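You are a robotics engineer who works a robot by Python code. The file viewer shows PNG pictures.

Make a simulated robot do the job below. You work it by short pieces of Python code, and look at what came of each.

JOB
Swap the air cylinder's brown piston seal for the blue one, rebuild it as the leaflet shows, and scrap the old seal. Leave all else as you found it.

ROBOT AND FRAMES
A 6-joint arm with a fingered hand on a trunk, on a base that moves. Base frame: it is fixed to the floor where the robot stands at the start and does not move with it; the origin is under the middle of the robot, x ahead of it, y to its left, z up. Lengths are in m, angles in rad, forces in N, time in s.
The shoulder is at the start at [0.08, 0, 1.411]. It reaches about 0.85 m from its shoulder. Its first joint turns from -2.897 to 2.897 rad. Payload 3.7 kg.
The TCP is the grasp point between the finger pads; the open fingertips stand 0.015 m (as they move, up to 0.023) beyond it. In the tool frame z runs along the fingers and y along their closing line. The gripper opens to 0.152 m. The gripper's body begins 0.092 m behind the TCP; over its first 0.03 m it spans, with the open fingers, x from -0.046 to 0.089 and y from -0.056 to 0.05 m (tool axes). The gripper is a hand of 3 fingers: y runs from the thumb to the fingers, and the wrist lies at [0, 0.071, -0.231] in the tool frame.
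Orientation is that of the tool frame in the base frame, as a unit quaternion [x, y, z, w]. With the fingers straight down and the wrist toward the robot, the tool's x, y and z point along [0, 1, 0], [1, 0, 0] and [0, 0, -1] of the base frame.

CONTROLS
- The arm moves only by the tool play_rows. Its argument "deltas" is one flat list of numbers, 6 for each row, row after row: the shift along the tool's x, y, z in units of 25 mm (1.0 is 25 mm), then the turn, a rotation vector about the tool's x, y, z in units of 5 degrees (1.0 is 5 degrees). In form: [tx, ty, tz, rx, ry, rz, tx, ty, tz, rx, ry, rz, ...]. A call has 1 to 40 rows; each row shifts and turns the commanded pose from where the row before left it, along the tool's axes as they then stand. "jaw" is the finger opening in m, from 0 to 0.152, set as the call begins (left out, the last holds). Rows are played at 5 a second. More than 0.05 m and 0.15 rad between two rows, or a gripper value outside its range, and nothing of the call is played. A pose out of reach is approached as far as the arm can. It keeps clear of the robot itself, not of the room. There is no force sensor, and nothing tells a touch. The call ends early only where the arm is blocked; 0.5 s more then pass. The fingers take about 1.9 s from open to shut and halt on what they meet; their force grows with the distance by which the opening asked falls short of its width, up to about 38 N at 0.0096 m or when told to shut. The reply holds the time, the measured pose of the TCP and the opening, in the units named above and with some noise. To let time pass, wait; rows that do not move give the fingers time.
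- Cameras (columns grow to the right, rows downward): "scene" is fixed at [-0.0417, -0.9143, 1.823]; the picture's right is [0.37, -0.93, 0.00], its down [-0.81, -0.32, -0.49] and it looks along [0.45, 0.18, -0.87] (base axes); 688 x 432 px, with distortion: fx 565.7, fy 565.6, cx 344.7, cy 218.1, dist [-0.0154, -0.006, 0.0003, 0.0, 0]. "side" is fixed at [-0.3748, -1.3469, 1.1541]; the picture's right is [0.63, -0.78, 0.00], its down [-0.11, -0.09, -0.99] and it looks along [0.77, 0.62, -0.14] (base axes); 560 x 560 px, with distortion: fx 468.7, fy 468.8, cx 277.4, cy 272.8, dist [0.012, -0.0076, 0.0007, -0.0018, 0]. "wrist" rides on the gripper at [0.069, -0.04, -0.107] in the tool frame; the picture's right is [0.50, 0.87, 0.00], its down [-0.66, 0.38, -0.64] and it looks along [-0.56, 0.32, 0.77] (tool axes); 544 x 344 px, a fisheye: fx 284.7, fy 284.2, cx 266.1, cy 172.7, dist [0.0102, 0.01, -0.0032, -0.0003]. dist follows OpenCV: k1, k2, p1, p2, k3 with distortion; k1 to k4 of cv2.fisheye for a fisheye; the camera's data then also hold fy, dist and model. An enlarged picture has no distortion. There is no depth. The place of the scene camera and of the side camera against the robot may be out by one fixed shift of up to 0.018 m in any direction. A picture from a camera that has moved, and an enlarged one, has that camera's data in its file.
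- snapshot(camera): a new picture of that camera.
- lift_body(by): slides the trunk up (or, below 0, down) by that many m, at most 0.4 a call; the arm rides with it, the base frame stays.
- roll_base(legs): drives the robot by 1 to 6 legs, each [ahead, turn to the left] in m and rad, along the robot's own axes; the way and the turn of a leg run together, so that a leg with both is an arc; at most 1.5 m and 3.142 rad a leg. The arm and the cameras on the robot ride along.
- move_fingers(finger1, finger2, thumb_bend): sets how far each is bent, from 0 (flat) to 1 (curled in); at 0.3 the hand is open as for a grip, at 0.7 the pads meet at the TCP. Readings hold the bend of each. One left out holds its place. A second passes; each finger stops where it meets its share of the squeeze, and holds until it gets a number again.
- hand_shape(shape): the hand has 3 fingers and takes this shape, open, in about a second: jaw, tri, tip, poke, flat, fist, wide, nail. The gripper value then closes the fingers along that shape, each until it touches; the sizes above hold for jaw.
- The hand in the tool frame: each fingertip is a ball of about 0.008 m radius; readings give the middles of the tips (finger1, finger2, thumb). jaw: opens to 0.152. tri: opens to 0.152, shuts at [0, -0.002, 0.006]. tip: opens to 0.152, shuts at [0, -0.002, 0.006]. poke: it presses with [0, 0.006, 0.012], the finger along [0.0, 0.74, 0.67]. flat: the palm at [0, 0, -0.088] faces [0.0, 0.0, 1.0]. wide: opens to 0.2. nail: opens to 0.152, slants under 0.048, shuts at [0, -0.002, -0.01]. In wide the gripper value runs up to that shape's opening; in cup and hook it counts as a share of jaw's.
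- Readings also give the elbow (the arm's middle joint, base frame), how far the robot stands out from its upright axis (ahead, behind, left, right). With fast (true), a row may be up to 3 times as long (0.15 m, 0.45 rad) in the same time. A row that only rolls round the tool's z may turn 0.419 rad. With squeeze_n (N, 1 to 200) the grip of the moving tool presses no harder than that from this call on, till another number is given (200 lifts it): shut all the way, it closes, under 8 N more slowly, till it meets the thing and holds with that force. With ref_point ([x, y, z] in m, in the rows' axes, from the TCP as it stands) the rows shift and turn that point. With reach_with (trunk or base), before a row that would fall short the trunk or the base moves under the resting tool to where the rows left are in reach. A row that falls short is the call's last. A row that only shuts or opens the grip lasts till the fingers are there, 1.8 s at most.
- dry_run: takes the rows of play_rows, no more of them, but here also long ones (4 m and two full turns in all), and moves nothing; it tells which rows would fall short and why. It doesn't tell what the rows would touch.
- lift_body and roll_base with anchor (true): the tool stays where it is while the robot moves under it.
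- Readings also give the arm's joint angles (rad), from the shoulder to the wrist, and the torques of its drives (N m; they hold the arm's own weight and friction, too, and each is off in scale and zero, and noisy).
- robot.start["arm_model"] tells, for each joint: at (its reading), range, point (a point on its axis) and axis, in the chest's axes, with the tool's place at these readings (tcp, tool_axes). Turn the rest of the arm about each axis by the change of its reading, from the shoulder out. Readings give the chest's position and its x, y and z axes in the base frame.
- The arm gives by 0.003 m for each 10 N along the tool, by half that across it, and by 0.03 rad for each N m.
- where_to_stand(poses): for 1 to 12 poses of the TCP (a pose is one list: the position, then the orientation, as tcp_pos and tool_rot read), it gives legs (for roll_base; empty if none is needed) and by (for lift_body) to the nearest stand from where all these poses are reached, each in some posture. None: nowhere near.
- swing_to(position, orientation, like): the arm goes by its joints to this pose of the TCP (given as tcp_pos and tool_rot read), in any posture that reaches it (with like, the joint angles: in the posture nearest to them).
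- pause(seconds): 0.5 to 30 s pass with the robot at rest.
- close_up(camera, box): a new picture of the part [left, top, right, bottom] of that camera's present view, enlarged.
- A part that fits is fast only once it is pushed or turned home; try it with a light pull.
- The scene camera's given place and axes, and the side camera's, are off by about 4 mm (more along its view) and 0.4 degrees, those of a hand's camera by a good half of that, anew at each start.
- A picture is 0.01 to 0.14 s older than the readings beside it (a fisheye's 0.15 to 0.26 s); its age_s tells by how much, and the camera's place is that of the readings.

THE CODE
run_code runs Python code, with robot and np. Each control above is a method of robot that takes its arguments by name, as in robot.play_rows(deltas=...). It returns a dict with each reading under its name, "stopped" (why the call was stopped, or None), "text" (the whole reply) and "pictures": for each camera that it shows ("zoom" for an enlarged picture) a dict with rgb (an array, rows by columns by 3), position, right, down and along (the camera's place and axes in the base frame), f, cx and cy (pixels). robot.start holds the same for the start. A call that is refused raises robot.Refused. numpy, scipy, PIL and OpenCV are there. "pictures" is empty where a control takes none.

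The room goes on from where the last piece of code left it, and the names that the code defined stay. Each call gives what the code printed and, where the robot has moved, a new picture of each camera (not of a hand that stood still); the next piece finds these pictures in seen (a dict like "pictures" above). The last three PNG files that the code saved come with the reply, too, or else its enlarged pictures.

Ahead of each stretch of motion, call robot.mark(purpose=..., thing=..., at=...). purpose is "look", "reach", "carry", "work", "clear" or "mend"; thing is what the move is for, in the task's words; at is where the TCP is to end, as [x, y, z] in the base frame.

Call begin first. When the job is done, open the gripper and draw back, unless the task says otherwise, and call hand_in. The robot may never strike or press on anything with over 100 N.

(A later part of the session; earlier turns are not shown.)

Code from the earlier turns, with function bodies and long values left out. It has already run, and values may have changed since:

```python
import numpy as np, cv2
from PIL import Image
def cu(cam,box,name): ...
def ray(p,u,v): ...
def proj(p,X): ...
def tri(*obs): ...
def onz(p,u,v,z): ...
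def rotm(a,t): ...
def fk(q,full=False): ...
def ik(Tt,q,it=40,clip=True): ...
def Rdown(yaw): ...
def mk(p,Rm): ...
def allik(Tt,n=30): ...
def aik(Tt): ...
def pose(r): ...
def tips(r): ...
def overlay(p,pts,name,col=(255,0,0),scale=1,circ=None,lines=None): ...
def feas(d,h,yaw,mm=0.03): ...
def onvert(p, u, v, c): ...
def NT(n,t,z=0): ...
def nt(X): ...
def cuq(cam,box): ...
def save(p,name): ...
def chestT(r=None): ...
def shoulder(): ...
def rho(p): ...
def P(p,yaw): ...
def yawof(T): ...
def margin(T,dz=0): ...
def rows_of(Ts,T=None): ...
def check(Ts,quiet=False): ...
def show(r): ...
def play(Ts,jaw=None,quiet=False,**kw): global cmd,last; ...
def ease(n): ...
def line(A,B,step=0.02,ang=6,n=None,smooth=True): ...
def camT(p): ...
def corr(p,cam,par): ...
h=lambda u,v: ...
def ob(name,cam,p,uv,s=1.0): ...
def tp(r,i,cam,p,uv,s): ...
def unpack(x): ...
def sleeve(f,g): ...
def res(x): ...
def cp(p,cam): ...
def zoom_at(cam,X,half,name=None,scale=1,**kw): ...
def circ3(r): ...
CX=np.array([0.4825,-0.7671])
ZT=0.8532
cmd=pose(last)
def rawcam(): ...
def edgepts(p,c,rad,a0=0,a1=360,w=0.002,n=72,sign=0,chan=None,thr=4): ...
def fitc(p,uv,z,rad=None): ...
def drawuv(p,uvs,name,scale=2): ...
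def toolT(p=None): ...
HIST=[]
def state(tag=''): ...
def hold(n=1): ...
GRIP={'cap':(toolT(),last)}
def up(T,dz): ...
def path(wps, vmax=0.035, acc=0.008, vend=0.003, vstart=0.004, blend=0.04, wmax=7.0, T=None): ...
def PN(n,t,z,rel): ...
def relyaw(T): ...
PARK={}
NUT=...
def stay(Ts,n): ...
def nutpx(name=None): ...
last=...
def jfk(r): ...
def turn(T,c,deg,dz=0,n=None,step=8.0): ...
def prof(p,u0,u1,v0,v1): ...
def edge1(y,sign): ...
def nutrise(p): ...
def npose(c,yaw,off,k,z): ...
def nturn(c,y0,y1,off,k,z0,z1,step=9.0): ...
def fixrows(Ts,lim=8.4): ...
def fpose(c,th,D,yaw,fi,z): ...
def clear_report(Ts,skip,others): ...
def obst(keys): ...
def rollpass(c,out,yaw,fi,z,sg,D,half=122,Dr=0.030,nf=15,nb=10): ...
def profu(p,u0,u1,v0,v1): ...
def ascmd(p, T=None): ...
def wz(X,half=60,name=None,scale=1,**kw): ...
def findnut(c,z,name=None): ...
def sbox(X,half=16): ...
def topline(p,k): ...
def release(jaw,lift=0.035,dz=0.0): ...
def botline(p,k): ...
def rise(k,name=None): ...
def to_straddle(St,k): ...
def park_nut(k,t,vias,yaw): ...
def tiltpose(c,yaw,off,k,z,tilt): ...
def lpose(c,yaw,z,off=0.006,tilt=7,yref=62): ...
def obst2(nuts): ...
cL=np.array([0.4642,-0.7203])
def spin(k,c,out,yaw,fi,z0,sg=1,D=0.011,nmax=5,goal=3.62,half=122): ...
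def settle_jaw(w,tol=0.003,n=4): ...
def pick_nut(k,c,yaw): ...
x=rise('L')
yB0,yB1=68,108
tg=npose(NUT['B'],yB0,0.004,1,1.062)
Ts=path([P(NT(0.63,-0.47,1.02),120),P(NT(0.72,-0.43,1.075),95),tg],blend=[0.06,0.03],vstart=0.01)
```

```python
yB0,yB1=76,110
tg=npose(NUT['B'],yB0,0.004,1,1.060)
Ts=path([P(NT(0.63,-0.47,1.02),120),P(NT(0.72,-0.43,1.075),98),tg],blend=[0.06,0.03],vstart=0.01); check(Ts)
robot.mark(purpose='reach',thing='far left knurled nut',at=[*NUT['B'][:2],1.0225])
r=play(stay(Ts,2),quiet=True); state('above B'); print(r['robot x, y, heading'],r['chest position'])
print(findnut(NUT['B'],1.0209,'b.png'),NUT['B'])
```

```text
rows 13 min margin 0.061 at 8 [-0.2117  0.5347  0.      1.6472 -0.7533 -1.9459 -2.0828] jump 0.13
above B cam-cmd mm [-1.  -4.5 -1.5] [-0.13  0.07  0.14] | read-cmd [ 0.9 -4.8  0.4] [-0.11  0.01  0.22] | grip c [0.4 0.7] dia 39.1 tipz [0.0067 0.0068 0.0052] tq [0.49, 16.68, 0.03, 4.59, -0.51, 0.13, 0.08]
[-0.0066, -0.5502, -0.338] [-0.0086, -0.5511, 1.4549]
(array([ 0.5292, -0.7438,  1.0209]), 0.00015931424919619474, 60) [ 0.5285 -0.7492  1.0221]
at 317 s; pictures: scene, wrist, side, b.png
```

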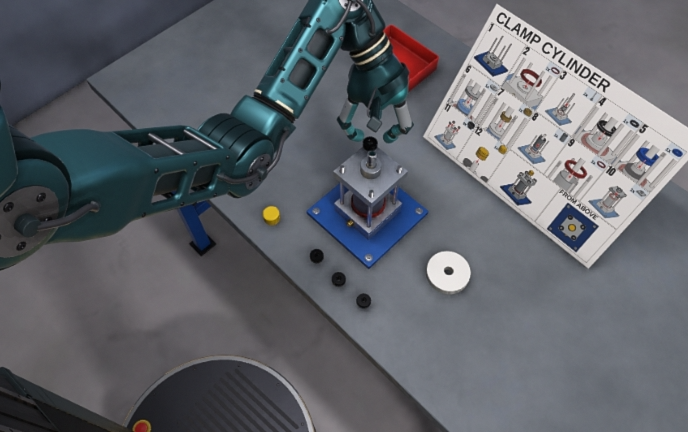

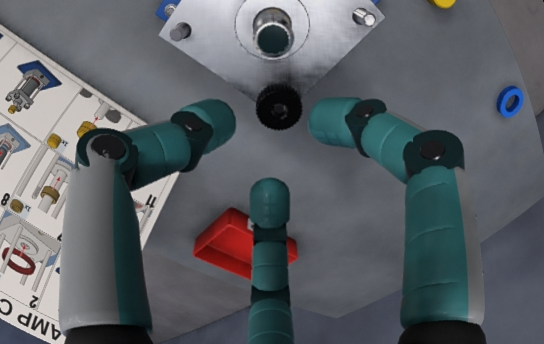

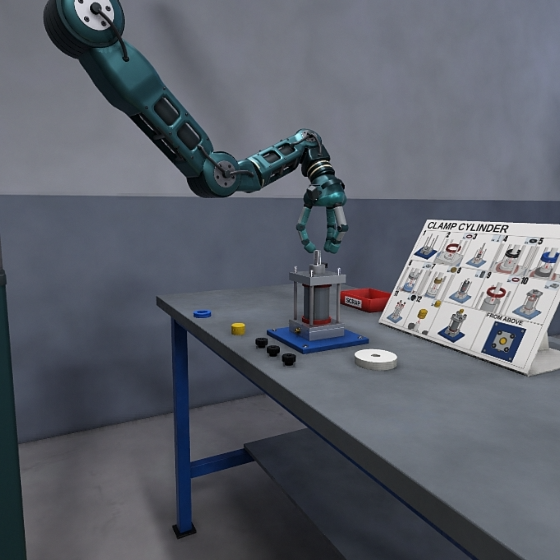

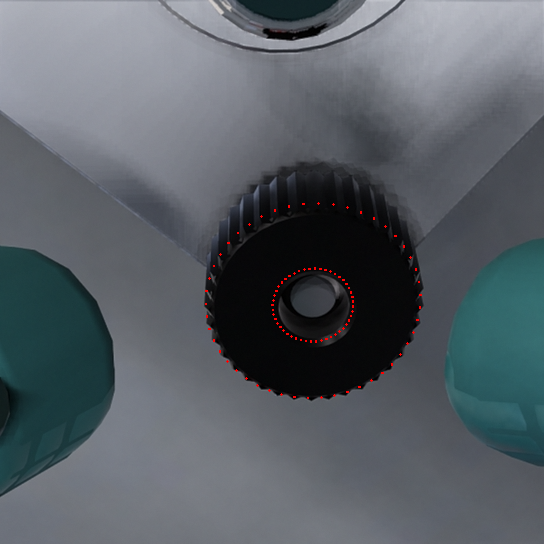

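```python
RB=np.mean([h_[3][:3,3]-h_[2][:3,3] for h_ in HIST],0); print('read-cam bias',RB,np.std([h_[3][:3,3]-h_[2][:3,3] for h_ in HIST],0))
def rebase(d=None,z=True):
    global cmd
    if d is None:
        d=0.5*(toolT()[:3,3]+pose(last)[:3,3]-RB)-cmd[:3,3]
        if not z: d[2]=0
    cmd=cmd.copy(); cmd[:3,3]+=d; print('rebased by',np.round(np.array(d)*1000,1))
rebase(np.array([-0.0005,-0.0048,0]))
cB=np.array([0.5285,-0.7489]); ZN=1.0228
r=play(path([(npose(cB,yB0,0.004,1,1.04),0.012),(npose(cB,yB0,0.004,1,ZN),0.006)]),quiet=True); state('at B')
w0=cuq('wrist',[180,40,380,240])
robot.mark(purpose='work',thing='unscrew the far left nut',at=[*cB,ZN])
r=play(hold(1)+nturn(cB,yB0,yB1,0.004,1,ZN,ZN,6.5),jaw=0.0,squeeze_n=35,quiet=True); state('end'); w1=cuq('wrist',[180,40,380,240])
robot.mark(purpose='reach',thing='far left nut, to spin it with a finger',at=list(up(cmd,0.03)[:3,3]))
r=play(hold(2)+path([npose(cB,100,0.004,1,1.055)],vend=0.008,vmax=0.012),jaw=0.037,quiet=True); print(rise('B','b.png'))
Image.fromarray(np.hstack([w0['rgb'],w1['rgb']])).save('a.png')
for yw in (88,94,100):
    Ts=rollpass(cB,21.5,yw,1,1.0195,1,0.011); check(Ts); clear_report(Ts,(1,'B'),obst2('B')); print(margin(up(Ts[-1],0.058))[0])
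```

```text
read-cam bias [ 0.0011 -0.0004  0.0006] [0.0008 0.0009 0.0009]
rebased by [-0.5 -4.8  0. ]
at B cam-cmd mm [ 1.3  2.2 -0.1] [-0.09  0.18  0.29] | read-cmd [ 2.1  1.  -0.1] [-0.1   0.13  0.22] | grip c [0.4 0.7] dia 39.1 tipz [0.0067 0.0068 0.0052] tq [0.86, 17.02, 0.05, 4.45, -0.51, 0.12, 0.15]
end cam-cmd mm [ 3.   5.2 -1.5] [-0.03 -0.15  0.02] | read-cmd [5.2 5.1 0.6] [ 0.15 -0.21  0.04] | grip c [ 7.6 -4.2] dia 17.9 tipz [0.0044 0.0041 0.005 ] tq [3.23, 15.2, 0.11, 5.39, -1.52, -0.14, -0.61]
(0.08, 5, 0.01)
rows 29 min margin 0.185 at 19 [-0.0336  0.3436  0.      1.7685 -0.6943 -1.8221 -2.1193] jump 0.07
{}
0.14106773877840695
rows 29 min margin 0.252 at 19 [-0.0126  0.3426  0.      1.7701 -0.6482 -1.7556 -2.206 ] jump 0.07
{(1, 'boss'): 15}
0.20032888697115414
rows 29 min margin 0.315 at 19 [ 0.0083  0.3444  0.      1.7673 -0.5968 -1.6919 -2.2939] jump 0.07
{(0, 'F'): 10, (1, 'boss'): 14}
0.2567480570587819
at 323 s; pictures: scene, wrist, side, b.png, a.png
```

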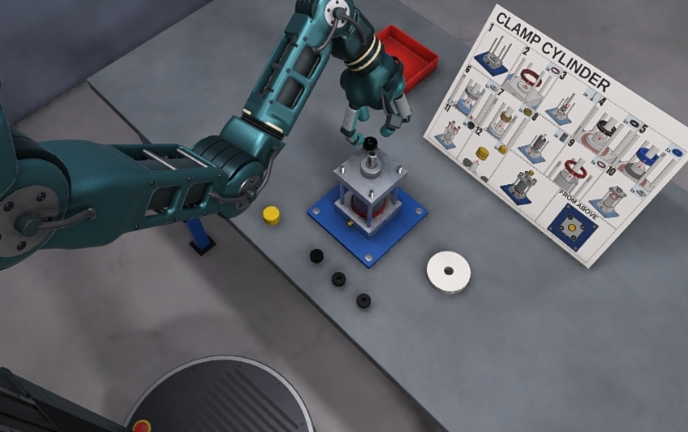

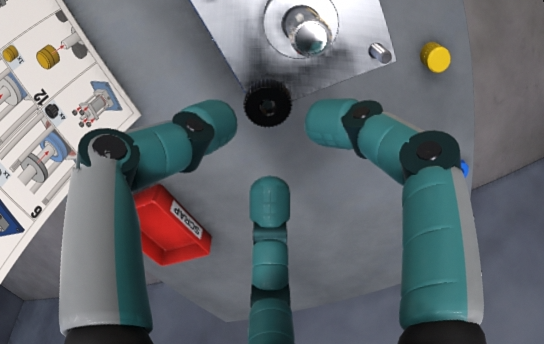

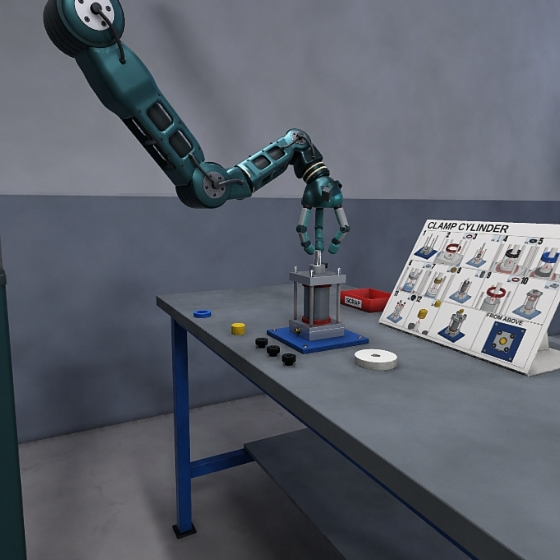

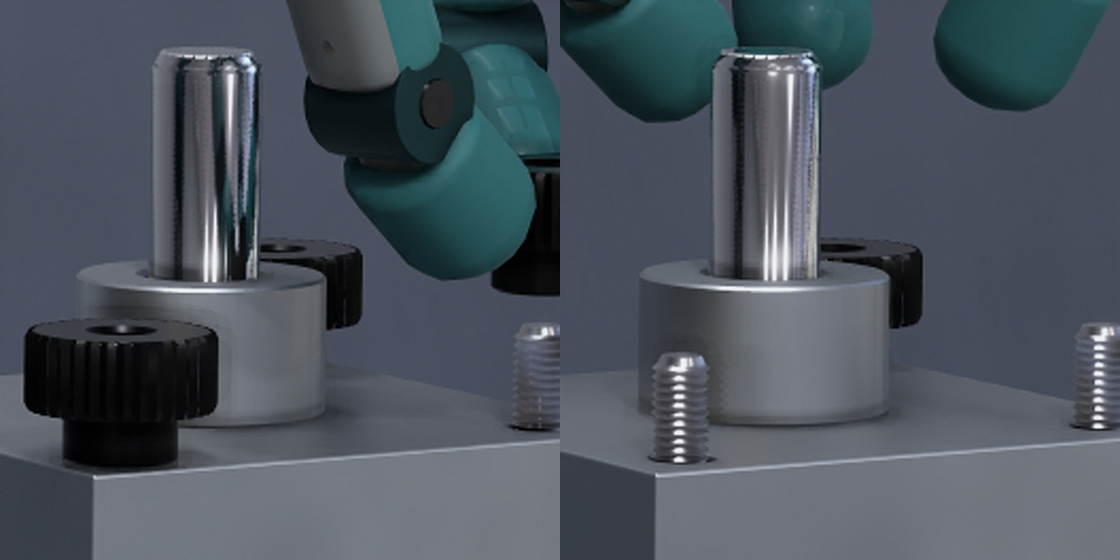

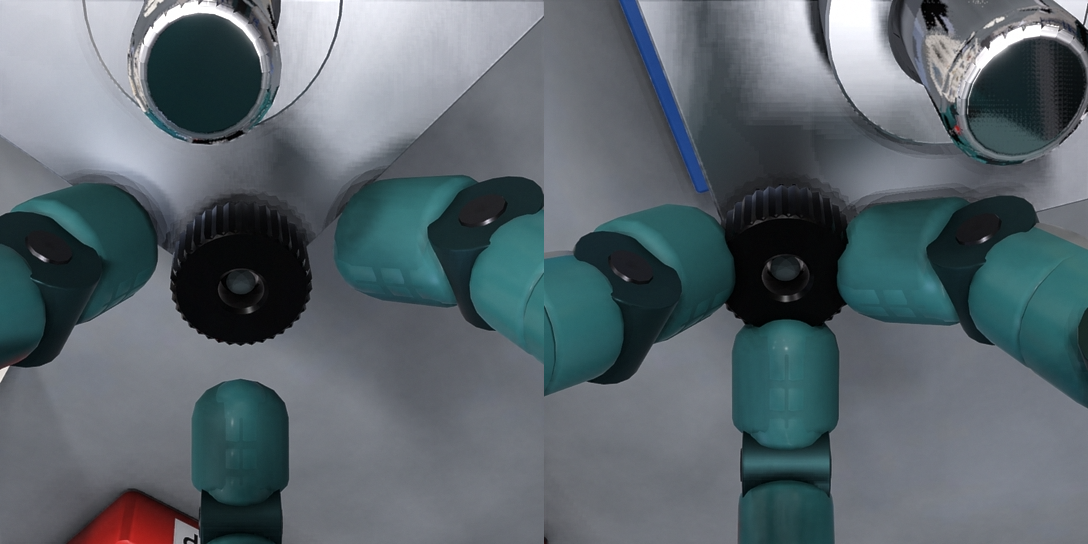

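```python
state('now')
for tag,c_,T_,U_,r_ in HIST[-34:]:
    J=jfk(r_); Jl=mk([-0.008,-0.549,r_['chest position'][2]],rotm(np.array([0,0,1.]),-0.337))@fk(np.array(r_['joint angles']))
    ax=np.array(r_['chest axes'])
    print('%-9s %.0f'%(tag,r_['time_s']),'cam',np.round((T_[:3,3]-c_[:3,3])*1000,1),'fk',np.round((J[:3,3]-c_[:3,3])*1000,1),'fk fixed chest',np.round((Jl[:3,3]-c_[:3,3])*1000,1),np.round((np.array(r_['chest position'])-[-0.008,-0.549,1.455])*1000,1),'hd %.4f'%np.arctan2(ax[0,1],ax[0,0]),ax[2,:2],r_['robot x, y, heading'])
```

```text
now cam-cmd mm [1.3 2.4 1.1] [-0.01  0.14  0.05] | read-cmd [2.2 3.6 0.9] [-0.24  0.09  0.1 ] | grip c [ 0.1 -0.4] dia 37.0 tipz [0.0059 0.0061 0.0064] tq [0.57, 17.12, -0.21, 4.69, -0.52, 0.36, 0.14]
contact   149 cam [-0.1 -0.4 -0.4] fk [ 1.4 -0.3  0.7] fk fixed chest [2.  0.3 0.8] [-0.5 -0.7  0.9] hd -0.3369 [ 0.0002 -0.0001] [-0.0066, -0.5502, -0.338]
mid       150 cam [ 1.3 -0.8  0.2] fk [ 2.4 -0.8  0.4] fk fixed chest [3.1 0.  0.5] [-0.7 -0.9  0.9] hd -0.3371 [ 0.0001 -0.0003] [-0.0066, -0.5502, -0.338]
done      155 cam [ 1.8  0.7 -0.1] fk [ 2.5 -0.2  1.1] fk fixed chest [3.  0.2 1.1] [-0.5 -0.4  0.9] hd -0.3369 [0.0002 0.0001] [-0.0066, -0.5502, -0.338]
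mid       157 cam [ 2.1 -2.4  0.7] fk [ 2.2 -1.6  0.8] fk fixed chest [ 2.3 -0.2  0.9] [-0.1 -1.7  0.5] hd -0.3372 [-0.0001 -0.0008] [-0.0065, -0.5502, -0.338]
done      162 cam [ 0.7  0.2 -2.4] fk [ 1.  -0.3  1.1] fk fixed chest [2.2 1.5 1.1] [-1.2 -1.8  1.2] hd -0.3369 [0.0001 0.0001] [-0.0066, -0.5502, -0.338]
above R   172 cam [ 1.2  1.4 -0.4] fk [1.1 0.6 1.8] fk fixed chest [2.3 2.4 1.8] [-1.2 -1.8  1.2] hd -0.3369 [0.0001 0.0001] [-0.0066, -0.5502, -0.338]
at R      173 cam [ 1.3 -0.3 -0.6] fk [ 1.6 -0.6  0.4] fk fixed chest [3.  1.4 0.4] [-1.4 -2.   1.2] hd -0.3369 [-0.0001  0.    ] [-0.0066, -0.5502, -0.338]
grip      175 cam [ 1.4 -0.2 -0.8] fk [ 1.9 -0.5  0.2] fk fixed chest [3.  1.4 0.3] [-1.1 -2.   1.1] hd -0.3369 [ 0.0001 -0.0001] [-0.0066, -0.5502, -0.338]
lift      176 cam [-0.1 -1.4 -1.8] fk [ 1.2 -2.6  1.2] fk fixed chest [ 2.4 -0.6  1.3] [-1.1 -2.   1.2] hd -0.3371 [0.0002 0.    ] [-0.0066, -0.5502, -0.338]
park      180 cam [ 3.1 -2.5 -1.2] fk [ 3.  -2.2  0.7] fk fixed chest [ 4.1 -0.2  0.8] [-1.1 -2.1  1.2] hd -0.3369 [ 0.0001 -0.0002] [-0.0066, -0.5502, -0.338]
above F   185 cam [ 0.4 -0.7  1.9] fk [ 0.1 -1.4  2.3] fk fixed chest [1.3 0.5 2.3] [-1.2 -1.9  1.2] hd -0.3369 [0. 0.] [-0.0066, -0.5502, -0.338]
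at F      187 cam [-0.4 -0.9  0.4] fk [ 0.4 -1.4  1.7] fk fixed chest [1.6 0.6 1.7] [-1.2 -2.   1.2] hd -0.3369 [0. 0.] [-0.0066, -0.5502, -0.338]
end       189 cam [-0.4 -1.6 -2.7] fk [ 0.2 -1.9 -0.6] fk fixed chest [ 1.4 -0.3 -0.9] [-1.6 -1.7  0.5] hd -0.3372 [-0.001  -0.0005] [-0.0066, -0.5502, -0.338]
start     191 cam [ 1.5 -0.1  0.7] fk [ 2.3 -0.9  2.3] fk fixed chest [3.1 1.2 2.3] [-0.8 -2.1  0.9] hd -0.3371 [0.0001 0.    ] [-0.0066, -0.5502, -0.338]
end       194 cam [ 0.5 -0.7 -1.1] fk [ 0.3 -1.4  0.4] fk fixed chest [1.2 0.6 0.4] [-0.9 -1.9  0.9] hd -0.3369 [0.     0.0002] [-0.0066, -0.5502, -0.338]
straddle  200 cam [ 1.8  1.  -0.2] fk [ 1.5 -1.3  0.1] fk fixed chest [2.3 0.9 0.2] [-0.8 -2.2  0.9] hd -0.3369 [0.0001 0.    ] [-0.0066, -0.5502, -0.338]
above     242 cam [-0.7 -0.6  2.1] fk [-0.2 -1.7  1.5] fk fixed chest [0.7 0.6 1.5] [-0.9 -2.3  0.9] hd -0.3369 [-0.0001 -0.0001] [-0.0066, -0.5502, -0.338]
grip      245 cam [ 0.8 -0.4 -0.6] fk [ 1.2 -2.   1.1] fk fixed chest [1.9 0.2 1.2] [-0.7 -2.3  0.8] hd -0.3369 [ 0.0001 -0.0001] [-0.0066, -0.5502, -0.338]
lift      246 cam [-0.1 -1.7 -1.1] fk [ 0.6 -2.3 -0.3] fk fixed chest [ 1.5 -0.1 -0.2] [-0.8 -2.3  0.9] hd -0.3369 [ 0.0001 -0.0001] [-0.0066, -0.5502, -0.338]
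park      249 cam [ 0.9 -2.1  0.1] fk [-0.2 -3.2  1.3] fk fixed chest [ 0.6 -0.9  1.3] [-0.8 -2.4  0.9] hd -0.3369 [ 0.0001 -0.0001] [-0.0066, -0.5502, -0.338]
above L   254 cam [ 1.   0.4 -1.7] fk [ 1.1 -1.1 -1.3] fk fixed chest [ 1.8  1.  -1.2] [-0.7 -2.2  0.9] hd -0.3369 [0.0001 0.    ] [-0.0066, -0.5502, -0.338]
at L      256 cam [ 0.3 -0.2  0.3] fk [ 0.6 -2.2  2.4] fk fixed chest [ 1.5 -0.   2.4] [-0.9 -2.2  0.9] hd -0.3369 [0. 0.] [-0.0066, -0.5502, -0.338]
end       258 cam [ 0.2  1.4 -0.4] fk [0.7 2.2 0.5] fk fixed chest [0.4 1.5 0.5] [0.3 0.8 0.5] hd -0.3366 [0.0002 0.0007] [-0.0066, -0.5502, -0.338]
start     260 cam [-0.5 -1.4 -0.6] fk [ 1.3 -1.   1.3] fk fixed chest [1.2 0.1 1.3] [ 0.1 -1.1  0.7] hd -0.3369 [0.0001 0.0001] [-0.0066, -0.5502, -0.338]
end       261 cam [1.  0.2 0.5] fk [ 2.9 -0.9 -0.1] fk fixed chest [1.4 0.2 0.1] [ 1.8 -1.2  0.2] hd -0.3368 [0.0006 0.0001] [-0.0066, -0.5502, -0.338]
straddle  267 cam [-0.5 -1.4  0.2] fk [ 0.2 -0.7 -0. ] fk fixed chest [0.  0.1 0.1] [ 0.2 -0.8  0.3] hd -0.3369 [0.0001 0.    ] [-0.0066, -0.5502, -0.338]
above     303 cam [ 0.7 -3.3 -0.6] fk [ 1.8 -1.8  1. ] fk fixed chest [ 1.7 -1.1  1. ] [ 0.1 -0.7  0.3] hd -0.3369 [0. 0.] [-0.0066, -0.5502, -0.338]
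grip      306 cam [ 0.  -3.8  1. ] fk [ 1.2 -3.1  1.3] fk fixed chest [ 1.2 -2.5  1.2] [ 0.  -0.6  0.3] hd -0.3369 [-0.0001  0.0002] [-0.0066, -0.5502, -0.338]
lift      308 cam [ 0.6 -4.6  0.8] fk [ 2.  -3.7  1.5] fk fixed chest [ 1.9 -2.9  1.5] [ 0.1 -0.8  0.3] hd -0.3371 [0. 0.] [-0.0066, -0.5502, -0.338]
park      311 cam [ 1.  -4.4  1.5] fk [ 3.3 -4.7  1.4] fk fixed chest [ 2.6 -2.8  1.3] [ 0.5 -1.8  0.1] hd -0.3371 [-0.0004  0.    ] [-0.0066, -0.5502, -0.338]
above B   316 cam [-1.  -4.5 -1.5] fk [ 0.7 -5.  -1.7] fk fixed chest [ 1.4 -2.9 -1.6] [-0.6 -2.1 -0.1] hd -0.3369 [0.0001 0.0001] [-0.0066, -0.5502, -0.338]
at B      318 cam [ 1.3  2.2 -0.1] fk [ 2.   0.1 -0. ] fk fixed chest [2.6 2.2 0. ] [-0.6 -2.2 -0.1] hd -0.3369 [0.0001 0.    ] [-0.0066, -0.5502, -0.338]
end       321 cam [ 3.   5.2 -1.5] fk [ 4.4  5.5 -1.7] fk fixed chest [ 3.3  5.6 -1.1] [ 1.6 -0.1 -0.6] hd -0.3365 [0.0013 0.0005] [-0.0066, -0.5502, -0.338]
now       323 cam [1.3 2.4 1.1] fk [ 1.   3.3 -0.6] fk fixed chest [ 1.5  4.2 -0.6] [-0.5 -1.  -0.3] hd -0.3369 [0.0001 0.    ] [-0.0066, -0.5502, -0.338]
at 323 s; pictures: none, as the robot has not moved
```

```python
rebase(np.array([0.001,0.003,0]))
St=rollpass(cB,21.5,94,1,1.0195,1,0.011)[-1]
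to_straddle(St,'B'); state('straddle')
robot.mark(purpose='work',thing='spin the far left nut off',at=list(St[:3,3]))
spin('B',cB,21.5,94,1,1.0195,nmax=6)
```

```text
rebased by [1. 3. 0.]
rows 11 min margin 0.197 at 7 [ 0.0274  0.5286  0.      1.6963 -0.6325 -1.8101 -2.3231] jump 0.03
straddle cam-cmd mm [ 0.2 -2.8 -0.4] [-0.08  0.1  -0.06] | read-cmd [ 0.7 -2.7  0.7] [-0.11 -0.   -0.1 ] | grip c [0.3 0.2] dia 153.5 tipz [0.0065 0.0061 0.0068] tq [0.92, 15.23, 0.13, 4.79, -0.47, 0.52, 0.21]
333.8 rise (0.85, 5, 0.02) [-0.0737, 0.0411, 0.0075]
339.9 rise (1.66, 5, 0.02) [-0.0737, 0.0411, 0.0075]
346.2 rise (2.43, 5, 0.02) [-0.0737, 0.0411, 0.0075]
352.5 rise (3.24, 5, 0.01) [-0.0728, 0.0427, 0.0056]
358.7 rise (3.69, 5, 0.04) [-0.0729, 0.0426, 0.0068]
at 359 s; pictures: scene, wrist, side, b.png
```

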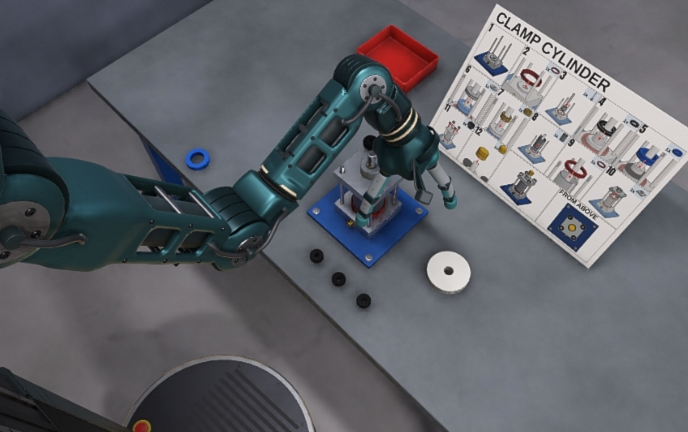

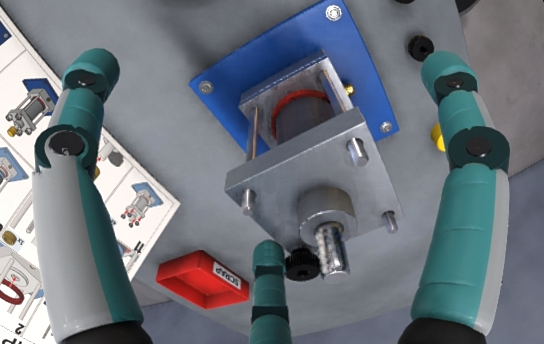

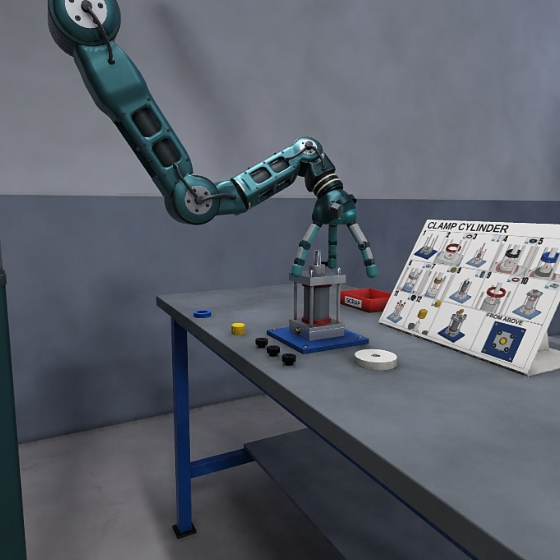

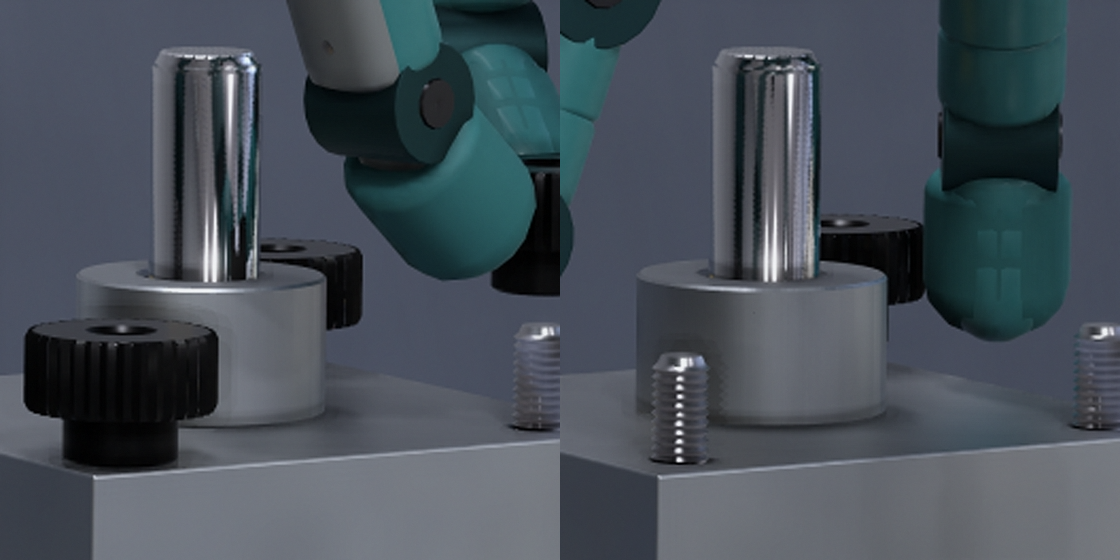

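```python
rebase(np.array([0,-0.0015,0]))
pick_nut('B',cB,92)
```

```text
rebased by [ 0.  -1.5  0. ]
rows 10 min margin 0.162 at 9 [-0.1189  0.6318  0.      1.4992 -0.703  -1.845  -2.1215] jump 0.03
above cam-cmd mm [-0.9 -2.  -0.9] [-0.26 -0.01 -0.05] | read-cmd [ 0.3 -1.1  1. ] [-0.23 -0.   -0.17] | grip c [-0.4  0. ] dia 40.2 tipz [0.0059 0.0055 0.0058] tq [0.8, 16.73, -0.15, 4.51, -0.47, 0.34, 0.12]
(array([ 0.5291, -0.7481,  1.0246]), 0.00014510017825020063, 60) [ 0.5285 -0.7489]
grip cam-cmd mm [0.  1.  1.4] [-0.17  0.04 -0.19] | read-cmd [1.1 0.4 1.2] [-0.23 -0.   -0.17] | grip c [ 0.9 -0.6] dia 20.8 tipz [0.0063 0.005  0.0055] tq [0.76, 16.19, -0.02, 4.59, -0.37, 0.28, 0.21]
lift cam-cmd mm [-0.   1.7  1.2] [-0.16  0.05 -0.03] | read-cmd [1.6 1.4 2.4] [-0.23 -0.   -0.17] | grip c [ 0.9 -0.6] dia 20.8 tipz [0.0063 0.005  0.0055] tq [1.17, 17.15, 0.13, 4.71, -0.48, 0.27, 0.09]
at 368 s; pictures: scene, wrist, side, a.png
```

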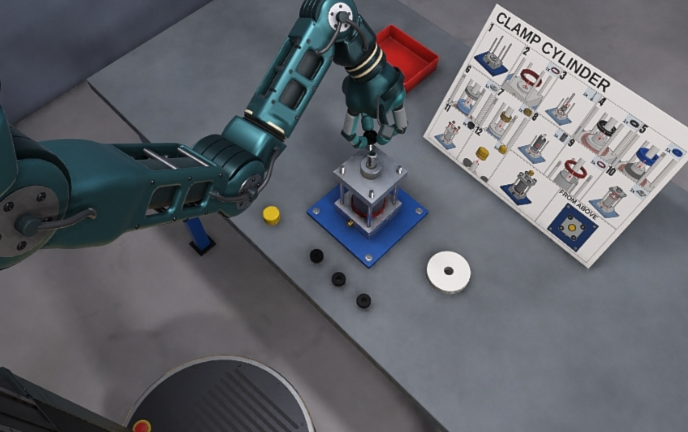

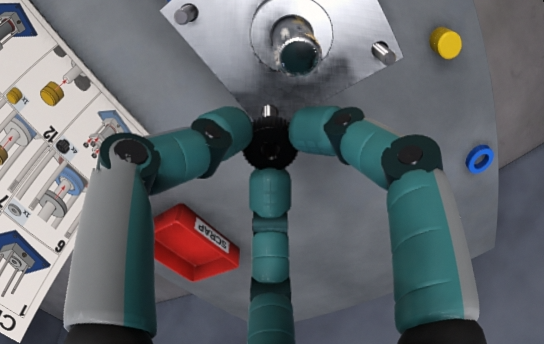

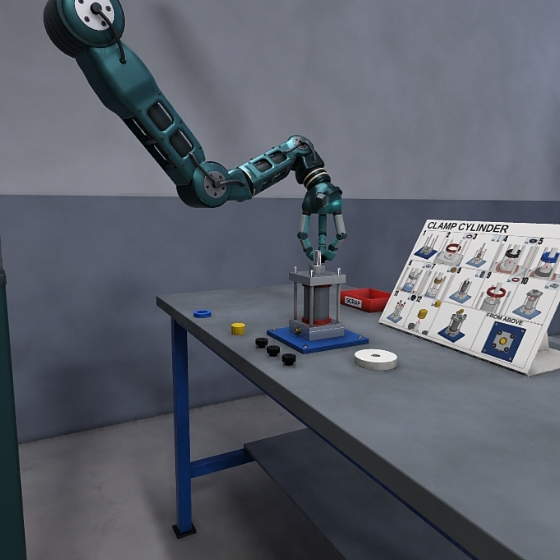

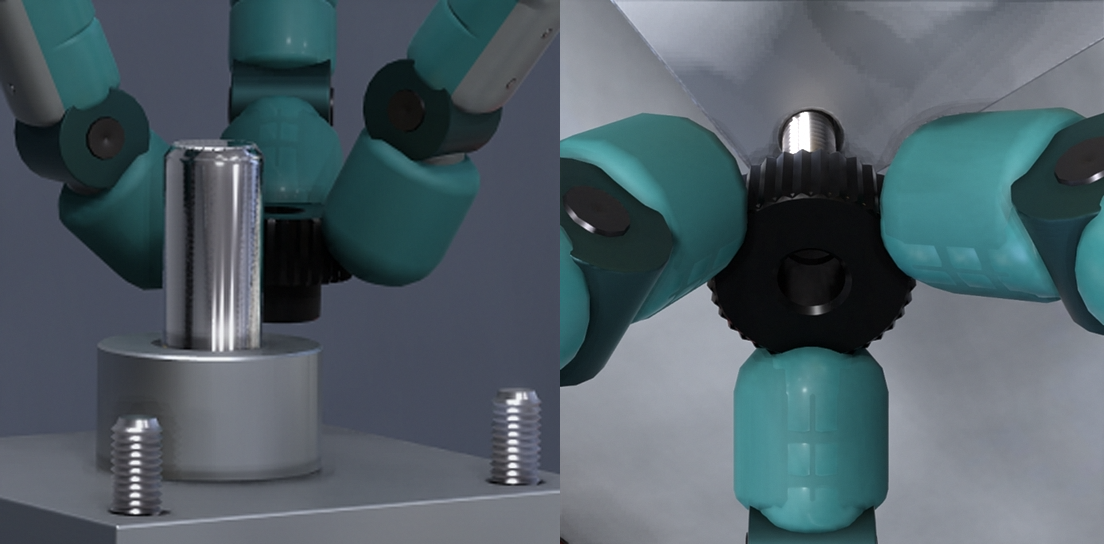

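```python
park_nut('B',-0.449,[P(NT(0.775,-0.445,1.055),95),P(NT(0.67,-0.43,1.045),105)],102)
yH=126.5
Ts=path([P(NT(0.62,-0.455,1.0),112),P(NT(0.70,-0.49,1.095),122),P([*CX,1.082],yH)],blend=[0.05,0.03],vstart=0.01); check(Ts)
robot.mark(purpose='reach',thing='cylinder head, by its boss',at=[*CX,1.0225])
r=play(stay(Ts,3),jaw=0.046,quiet=True); state('above head')
pw=wz([*CX,1.02],80,'a.png',2,circ=[([*CX,1.0233],0.018),([*CX,1.056],0.007)]+[([*NUT[k][:2],1.0187],0.003) for k in 'FRBL'])
```

```text
rows 16 min margin 0.114 at 5 [-0.2863  0.2757  0.      1.95   -0.7044 -1.8928 -2.2157] jump 0.15
park cam-cmd mm [1.3 1.2 0.1] [-0.28 -0.29  0.18] | read-cmd [2.3 1.1 2.4] [-0.08 -0.35  0.17] | grip c [ 0.9 -0.2] dia 20.4 tipz [0.0048 0.005  0.0056] tq [0.78, 5.94, -0.47, 3.38, -0.34, 0.0, 0.11]
rows 11 min margin 0.173 at 6 [-0.1033  0.318   0.      2.0771 -0.5013 -1.8342 -2.6089] jump 0.13
above head cam-cmd mm [-0.1  0.8  0.1] [-0.19 -0.08  0.15] | read-cmd [1.6 0.4 1.1] [ 0.07 -0.22  0.22] | grip c [-0.1  0. ] dia 46.9 tipz [0.0061 0.0061 0.0061] tq [0.53, 13.5, 0.31, 4.85, -0.36, 0.65, 0.18]
at 376 s; pictures: scene, wrist, side, b.png, a.png
```

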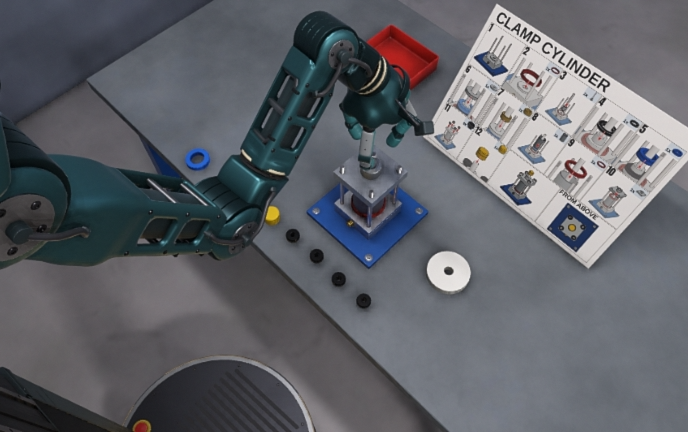

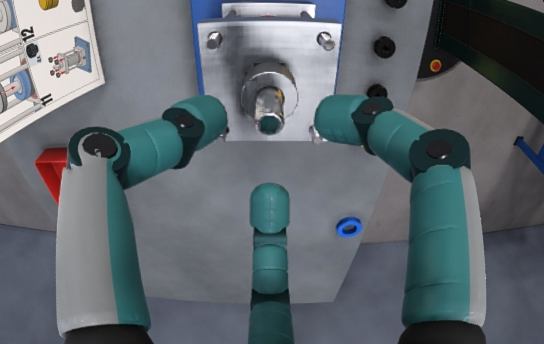

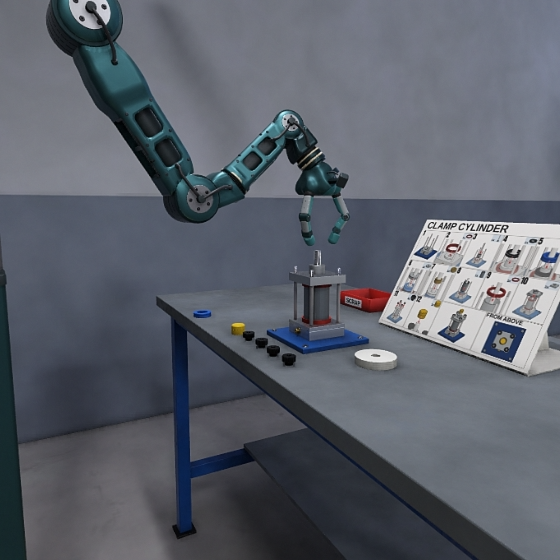

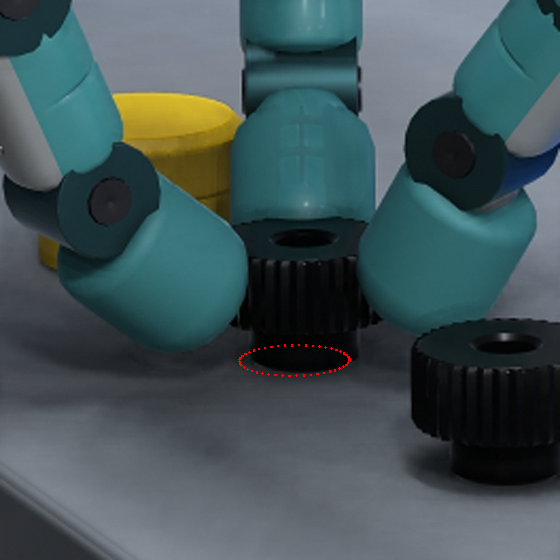

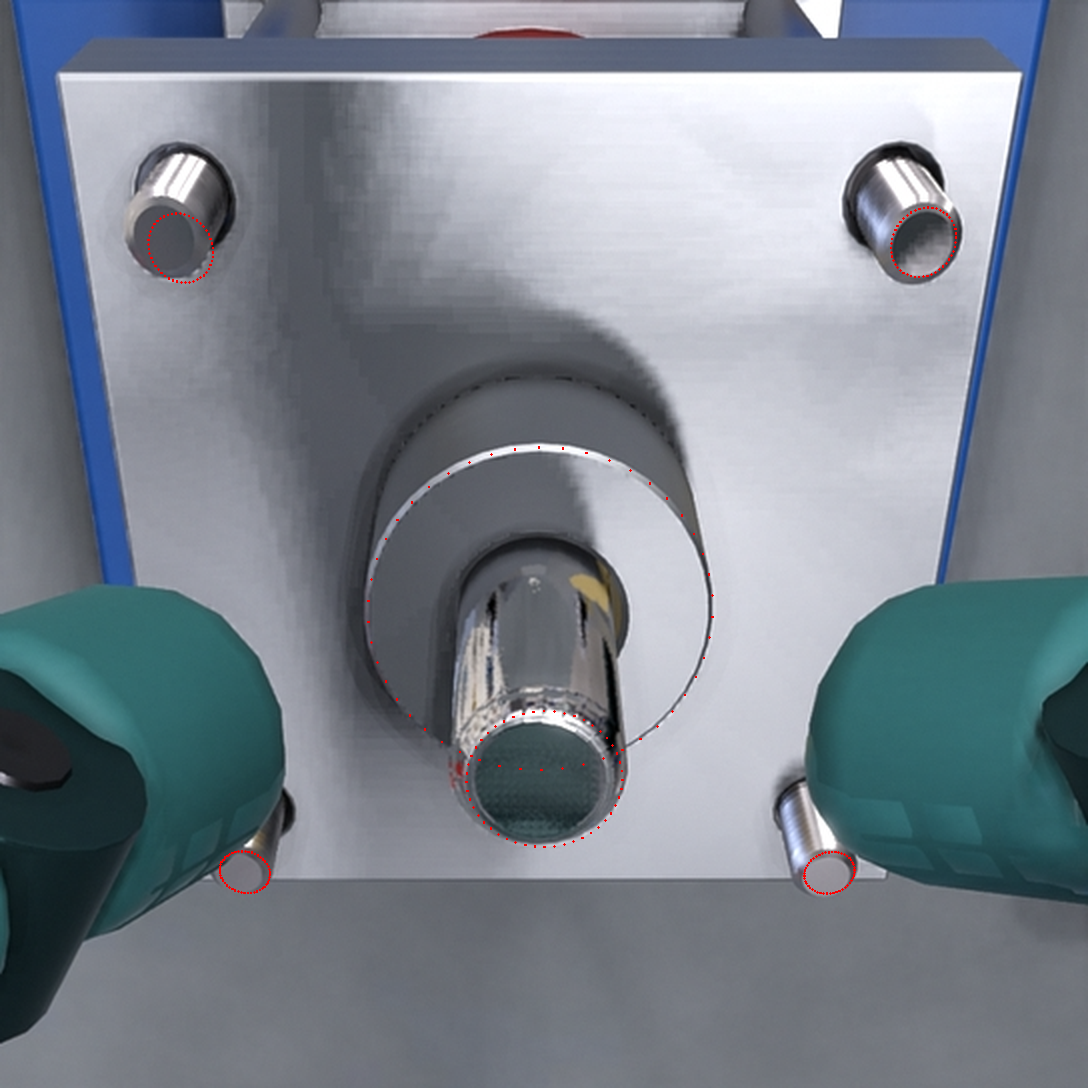

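```python
NUT['R'][:2]=[0.5003,-0.8137]; CX=np.array([0.4822,-0.7674])
PIC={'head_above':(pw,cmd.copy())}
PIC['side_head']=zoom_at('side',[*CX,1.0],32)
r=play(path([(P([*CX,1.04],yH),0.012),(P([*CX,1.0225],yH),0.005)]),quiet=True); state('at boss')
r=play(hold(1),jaw=0,squeeze_n=34,quiet=True); state('grip'); GRIP['head']=(cmd.copy(),last)
PIC['head_grip']=(cuq('wrist',[130,0,410,280]),cmd.copy())
robot.mark(purpose='carry',thing='cylinder head',at=list(up(cmd,0.02)[:3,3]))
r=play(line(cmd,up(cmd,0.02),n=7),quiet=True); state('lift')
ps=zoom_at('side',[*CX,1.01],36,'b.png'); Image.fromarray(np.hstack([PIC['head_grip'][0]['rgb'],cuq('wrist',[130,0,410,280])['rgb']])).save('a.png')
```

```text
at boss cam-cmd mm [-0.3 -0.4  0. ] [-0.19 -0.08  0.17] | read-cmd [-0.5  0.5  0.4] [ 0.04 -0.11  0.08] | grip c [-0.1  0. ] dia 46.9 tipz [0.0061 0.0061 0.0061] tq [0.61, 13.05, -0.17, 4.81, -0.38, 0.65, 0.14]
grip cam-cmd mm [-1.   0.9 -0.1] [-0.07 -0.14  0.19] | read-cmd [-0.1  0.1 -1. ] [0.   0.   0.08] | grip c [-0.8  0.6] dia 29.4 tipz [0.0053 0.0052 0.0049] tq [1.07, 16.21, 0.06, 6.24, -0.4, 0.78, 0.08]
lift cam-cmd mm [-0.2 -1.4  0.2] [-0.14 -0.03  0.11] | read-cmd [ 0.7 -0.8  1.3] [0.   0.   0.08] | grip c [-0.8  0.6] dia 29.4 tipz [0.0053 0.0052 0.0049] tq [0.66, 16.47, -0.39, 5.9, -0.45, 1.05, 0.16]
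at 382 s; pictures: scene, wrist, side, b.png, a.png
```

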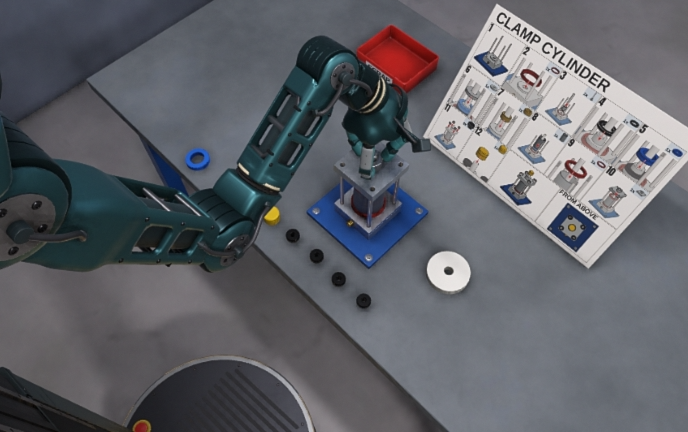

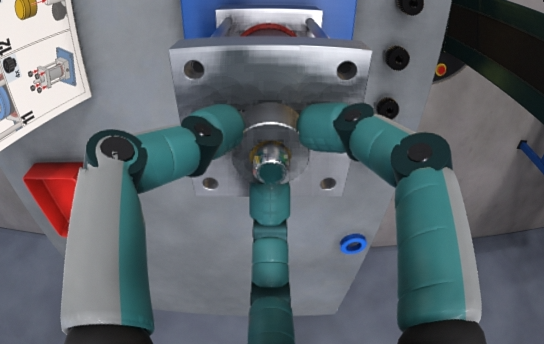

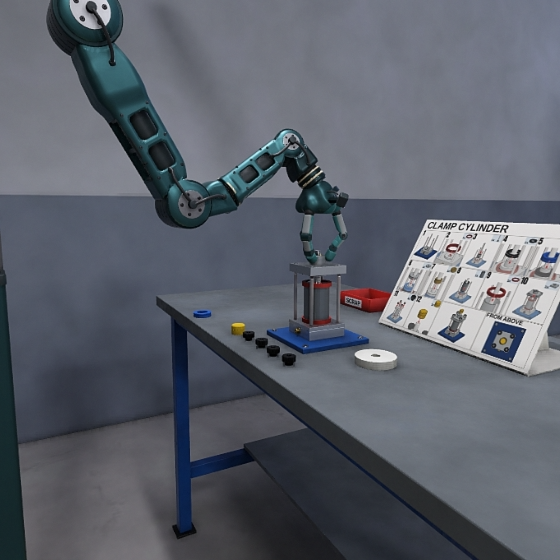

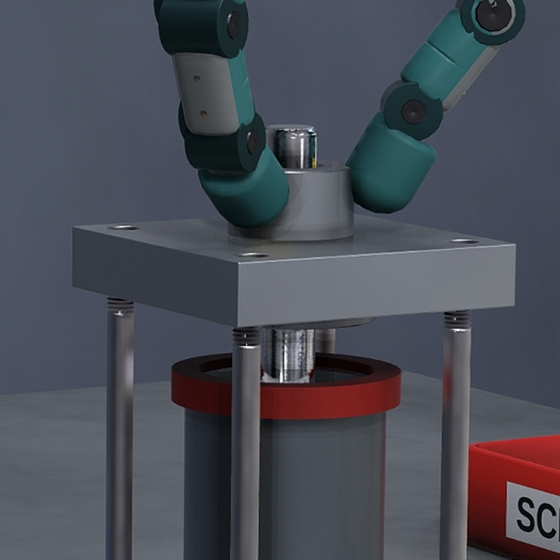

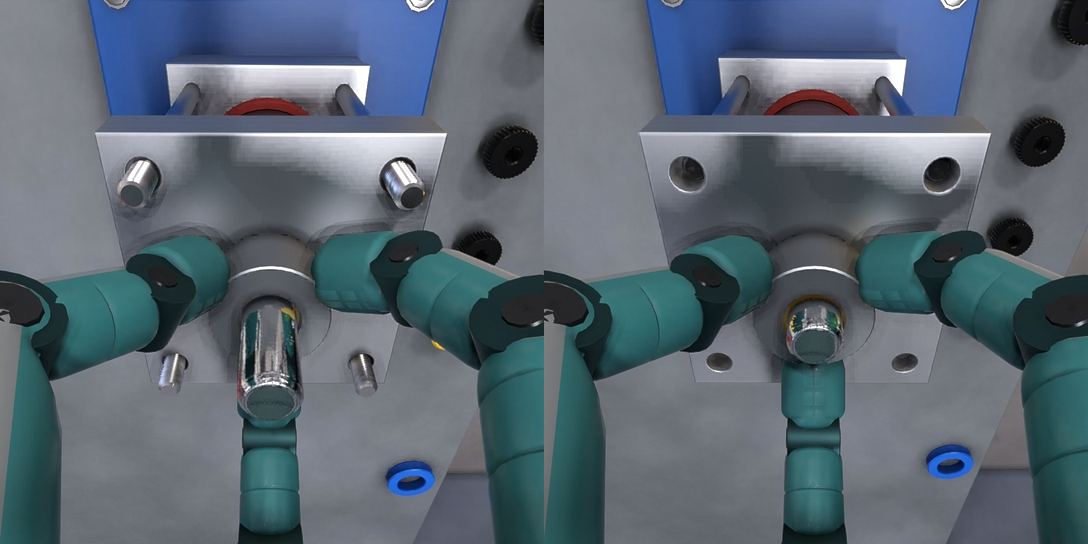

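```python
Ts=path([(P([*CX,1.085],yH),0.008),P([*CX,1.112],yH)],vmax=0.012); check(Ts)
r=play(stay(Ts,1),quiet=True); state('head up')
ps=zoom_at('side',[*CX,1.04],40,'b.png'); PIC['head_up']=(cuq('wrist',[130,0,410,280]),cmd.copy()); save(PIC['head_up'][0],'a.png')
```

```text
rows 9 min margin 0.232 at 8 [ 0.0086  0.4957  0.      1.9045 -0.373  -1.7756 -2.7484] jump 0.03
head up cam-cmd mm [-0.4 -1.4 -0.5] [-0.23  0.05  0.15] | read-cmd [1.4 1.1 0.2] [ 0.04 -0.11  0.08] | grip c [-0.8  0.6] dia 29.4 tipz [0.0053 0.0052 0.0049] tq [0.36, 16.57, -0.16, 5.35, -0.33, 0.98, 0.21]
at 385 s; pictures: scene, wrist, side, b.png, a.png
```

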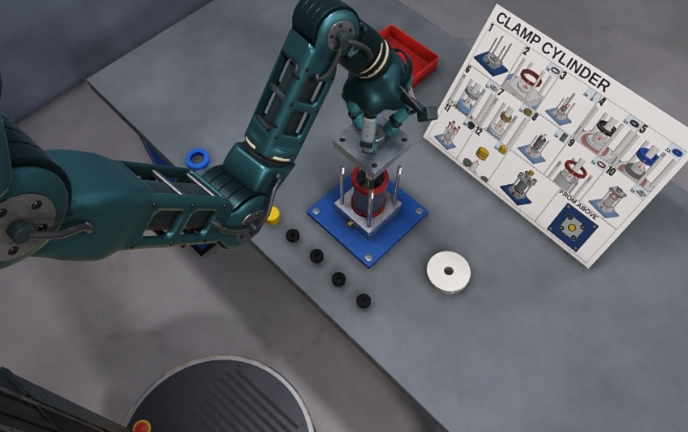

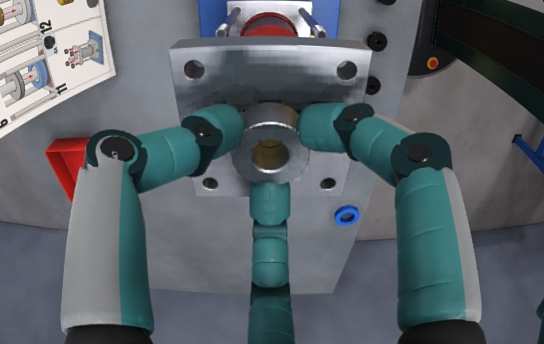

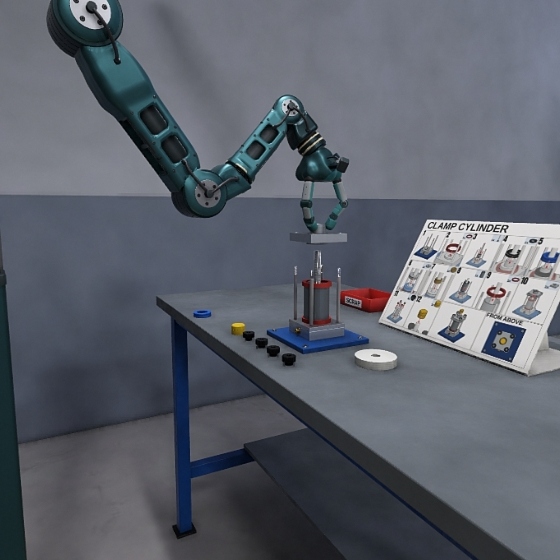

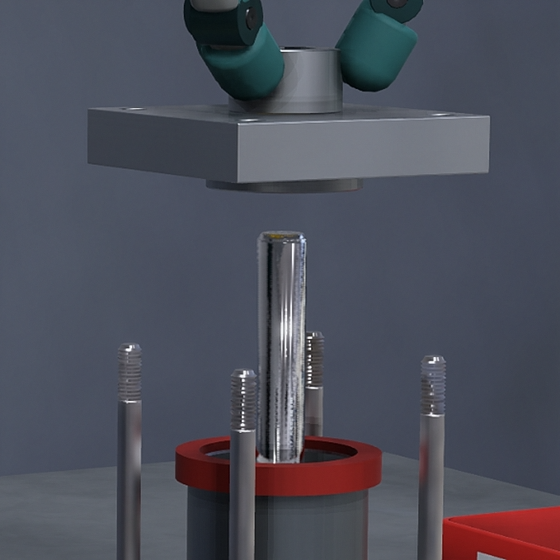

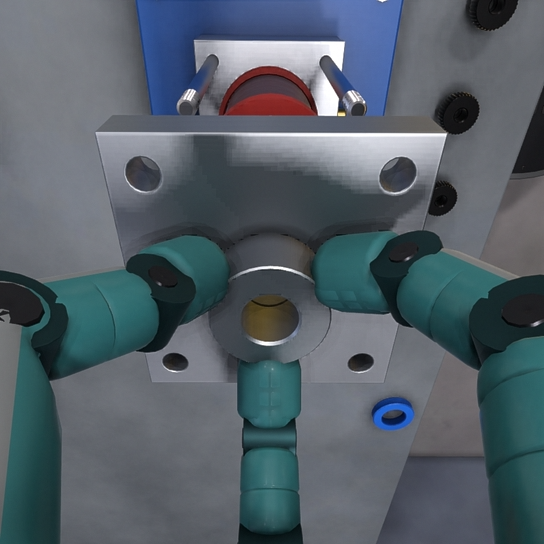

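```python
print('spigot',onvert(ps,207,186,CX),onvert(ps,362,187,CX),'boss top',onvert(ps,342,49,CX),'ring',onvert(ps,176,451,CX),onvert(ps,176,480,CX),onvert(ps,382,452,CX),'rod',onvert(ps,281,234,CX))
hz=1.1115-onvert(ps,207,186,CX)[1]; print(hz)
PARK['head']=P(NT(0.735,-0.340,ZT+hz+0.001),yH)
Ts=path([P(NT(0.738,-0.36,1.112),yH),up(PARK['head'],0.10),up(PARK['head'],0.015),(PARK['head'],0.004)],blend=[0.045,0.04,0],vmax=0.025,acc=0.005); check(Ts); print(np.array([nt(T[:3,3]) for T in Ts])[3:13])
robot.mark(purpose='carry',thing='cylinder head',at=list(PARK['head'][:3,3]))
r=play(Ts,quiet=True); state('park head'); X=PARK['head'][:3,3]
pc=zoom_at('scene',[X[0],X[1],0.875],45,'a.png'); ps=zoom_at('side',[X[0],X[1],0.875],32,'b.png')
```

```text
spigot (-0.0238, 1.0709) (0.0251, 1.0711) boss top (0.0181, 1.1144) ring (-0.0326, 0.9859) (-0.0325, 0.9764) (0.033, 0.9867) rod (-0.0001, 1.0559)
0.04059999999999997
rows 22 min margin 0.180 at 6 [-0.298   0.5348  0.      1.8172 -0.5452 -1.8269 -2.5314] jump 0.07
[[ 0.7446 -0.4577  1.112 ]
 [ 0.743  -0.4336  1.112 ]
 [ 0.7413 -0.4092  1.112 ]
 [ 0.7398 -0.3867  1.1098]
 [ 0.7385 -0.3696  1.1011]
 [ 0.7375 -0.358   1.0859]
 [ 0.7368 -0.3519  1.0643]
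 [ 0.7362 -0.3477  1.0402]
 [ 0.7356 -0.344   1.0161]
 [ 0.7352 -0.3415  0.9919]]
park head cam-cmd mm [-0.4 -1.   0.6] [-0.06 -0.13  0.15] | read-cmd [ 1.7 -0.7  1.2] [0.   0.   0.08] | grip c [-0.8  0.6] dia 29.4 tipz [0.0053 0.0052 0.0049] tq [0.7, 16.99, -0.44, 5.99, -0.76, 0.58, 0.18]
at 389 s; pictures: scene, wrist, side, a.png, b.png
```

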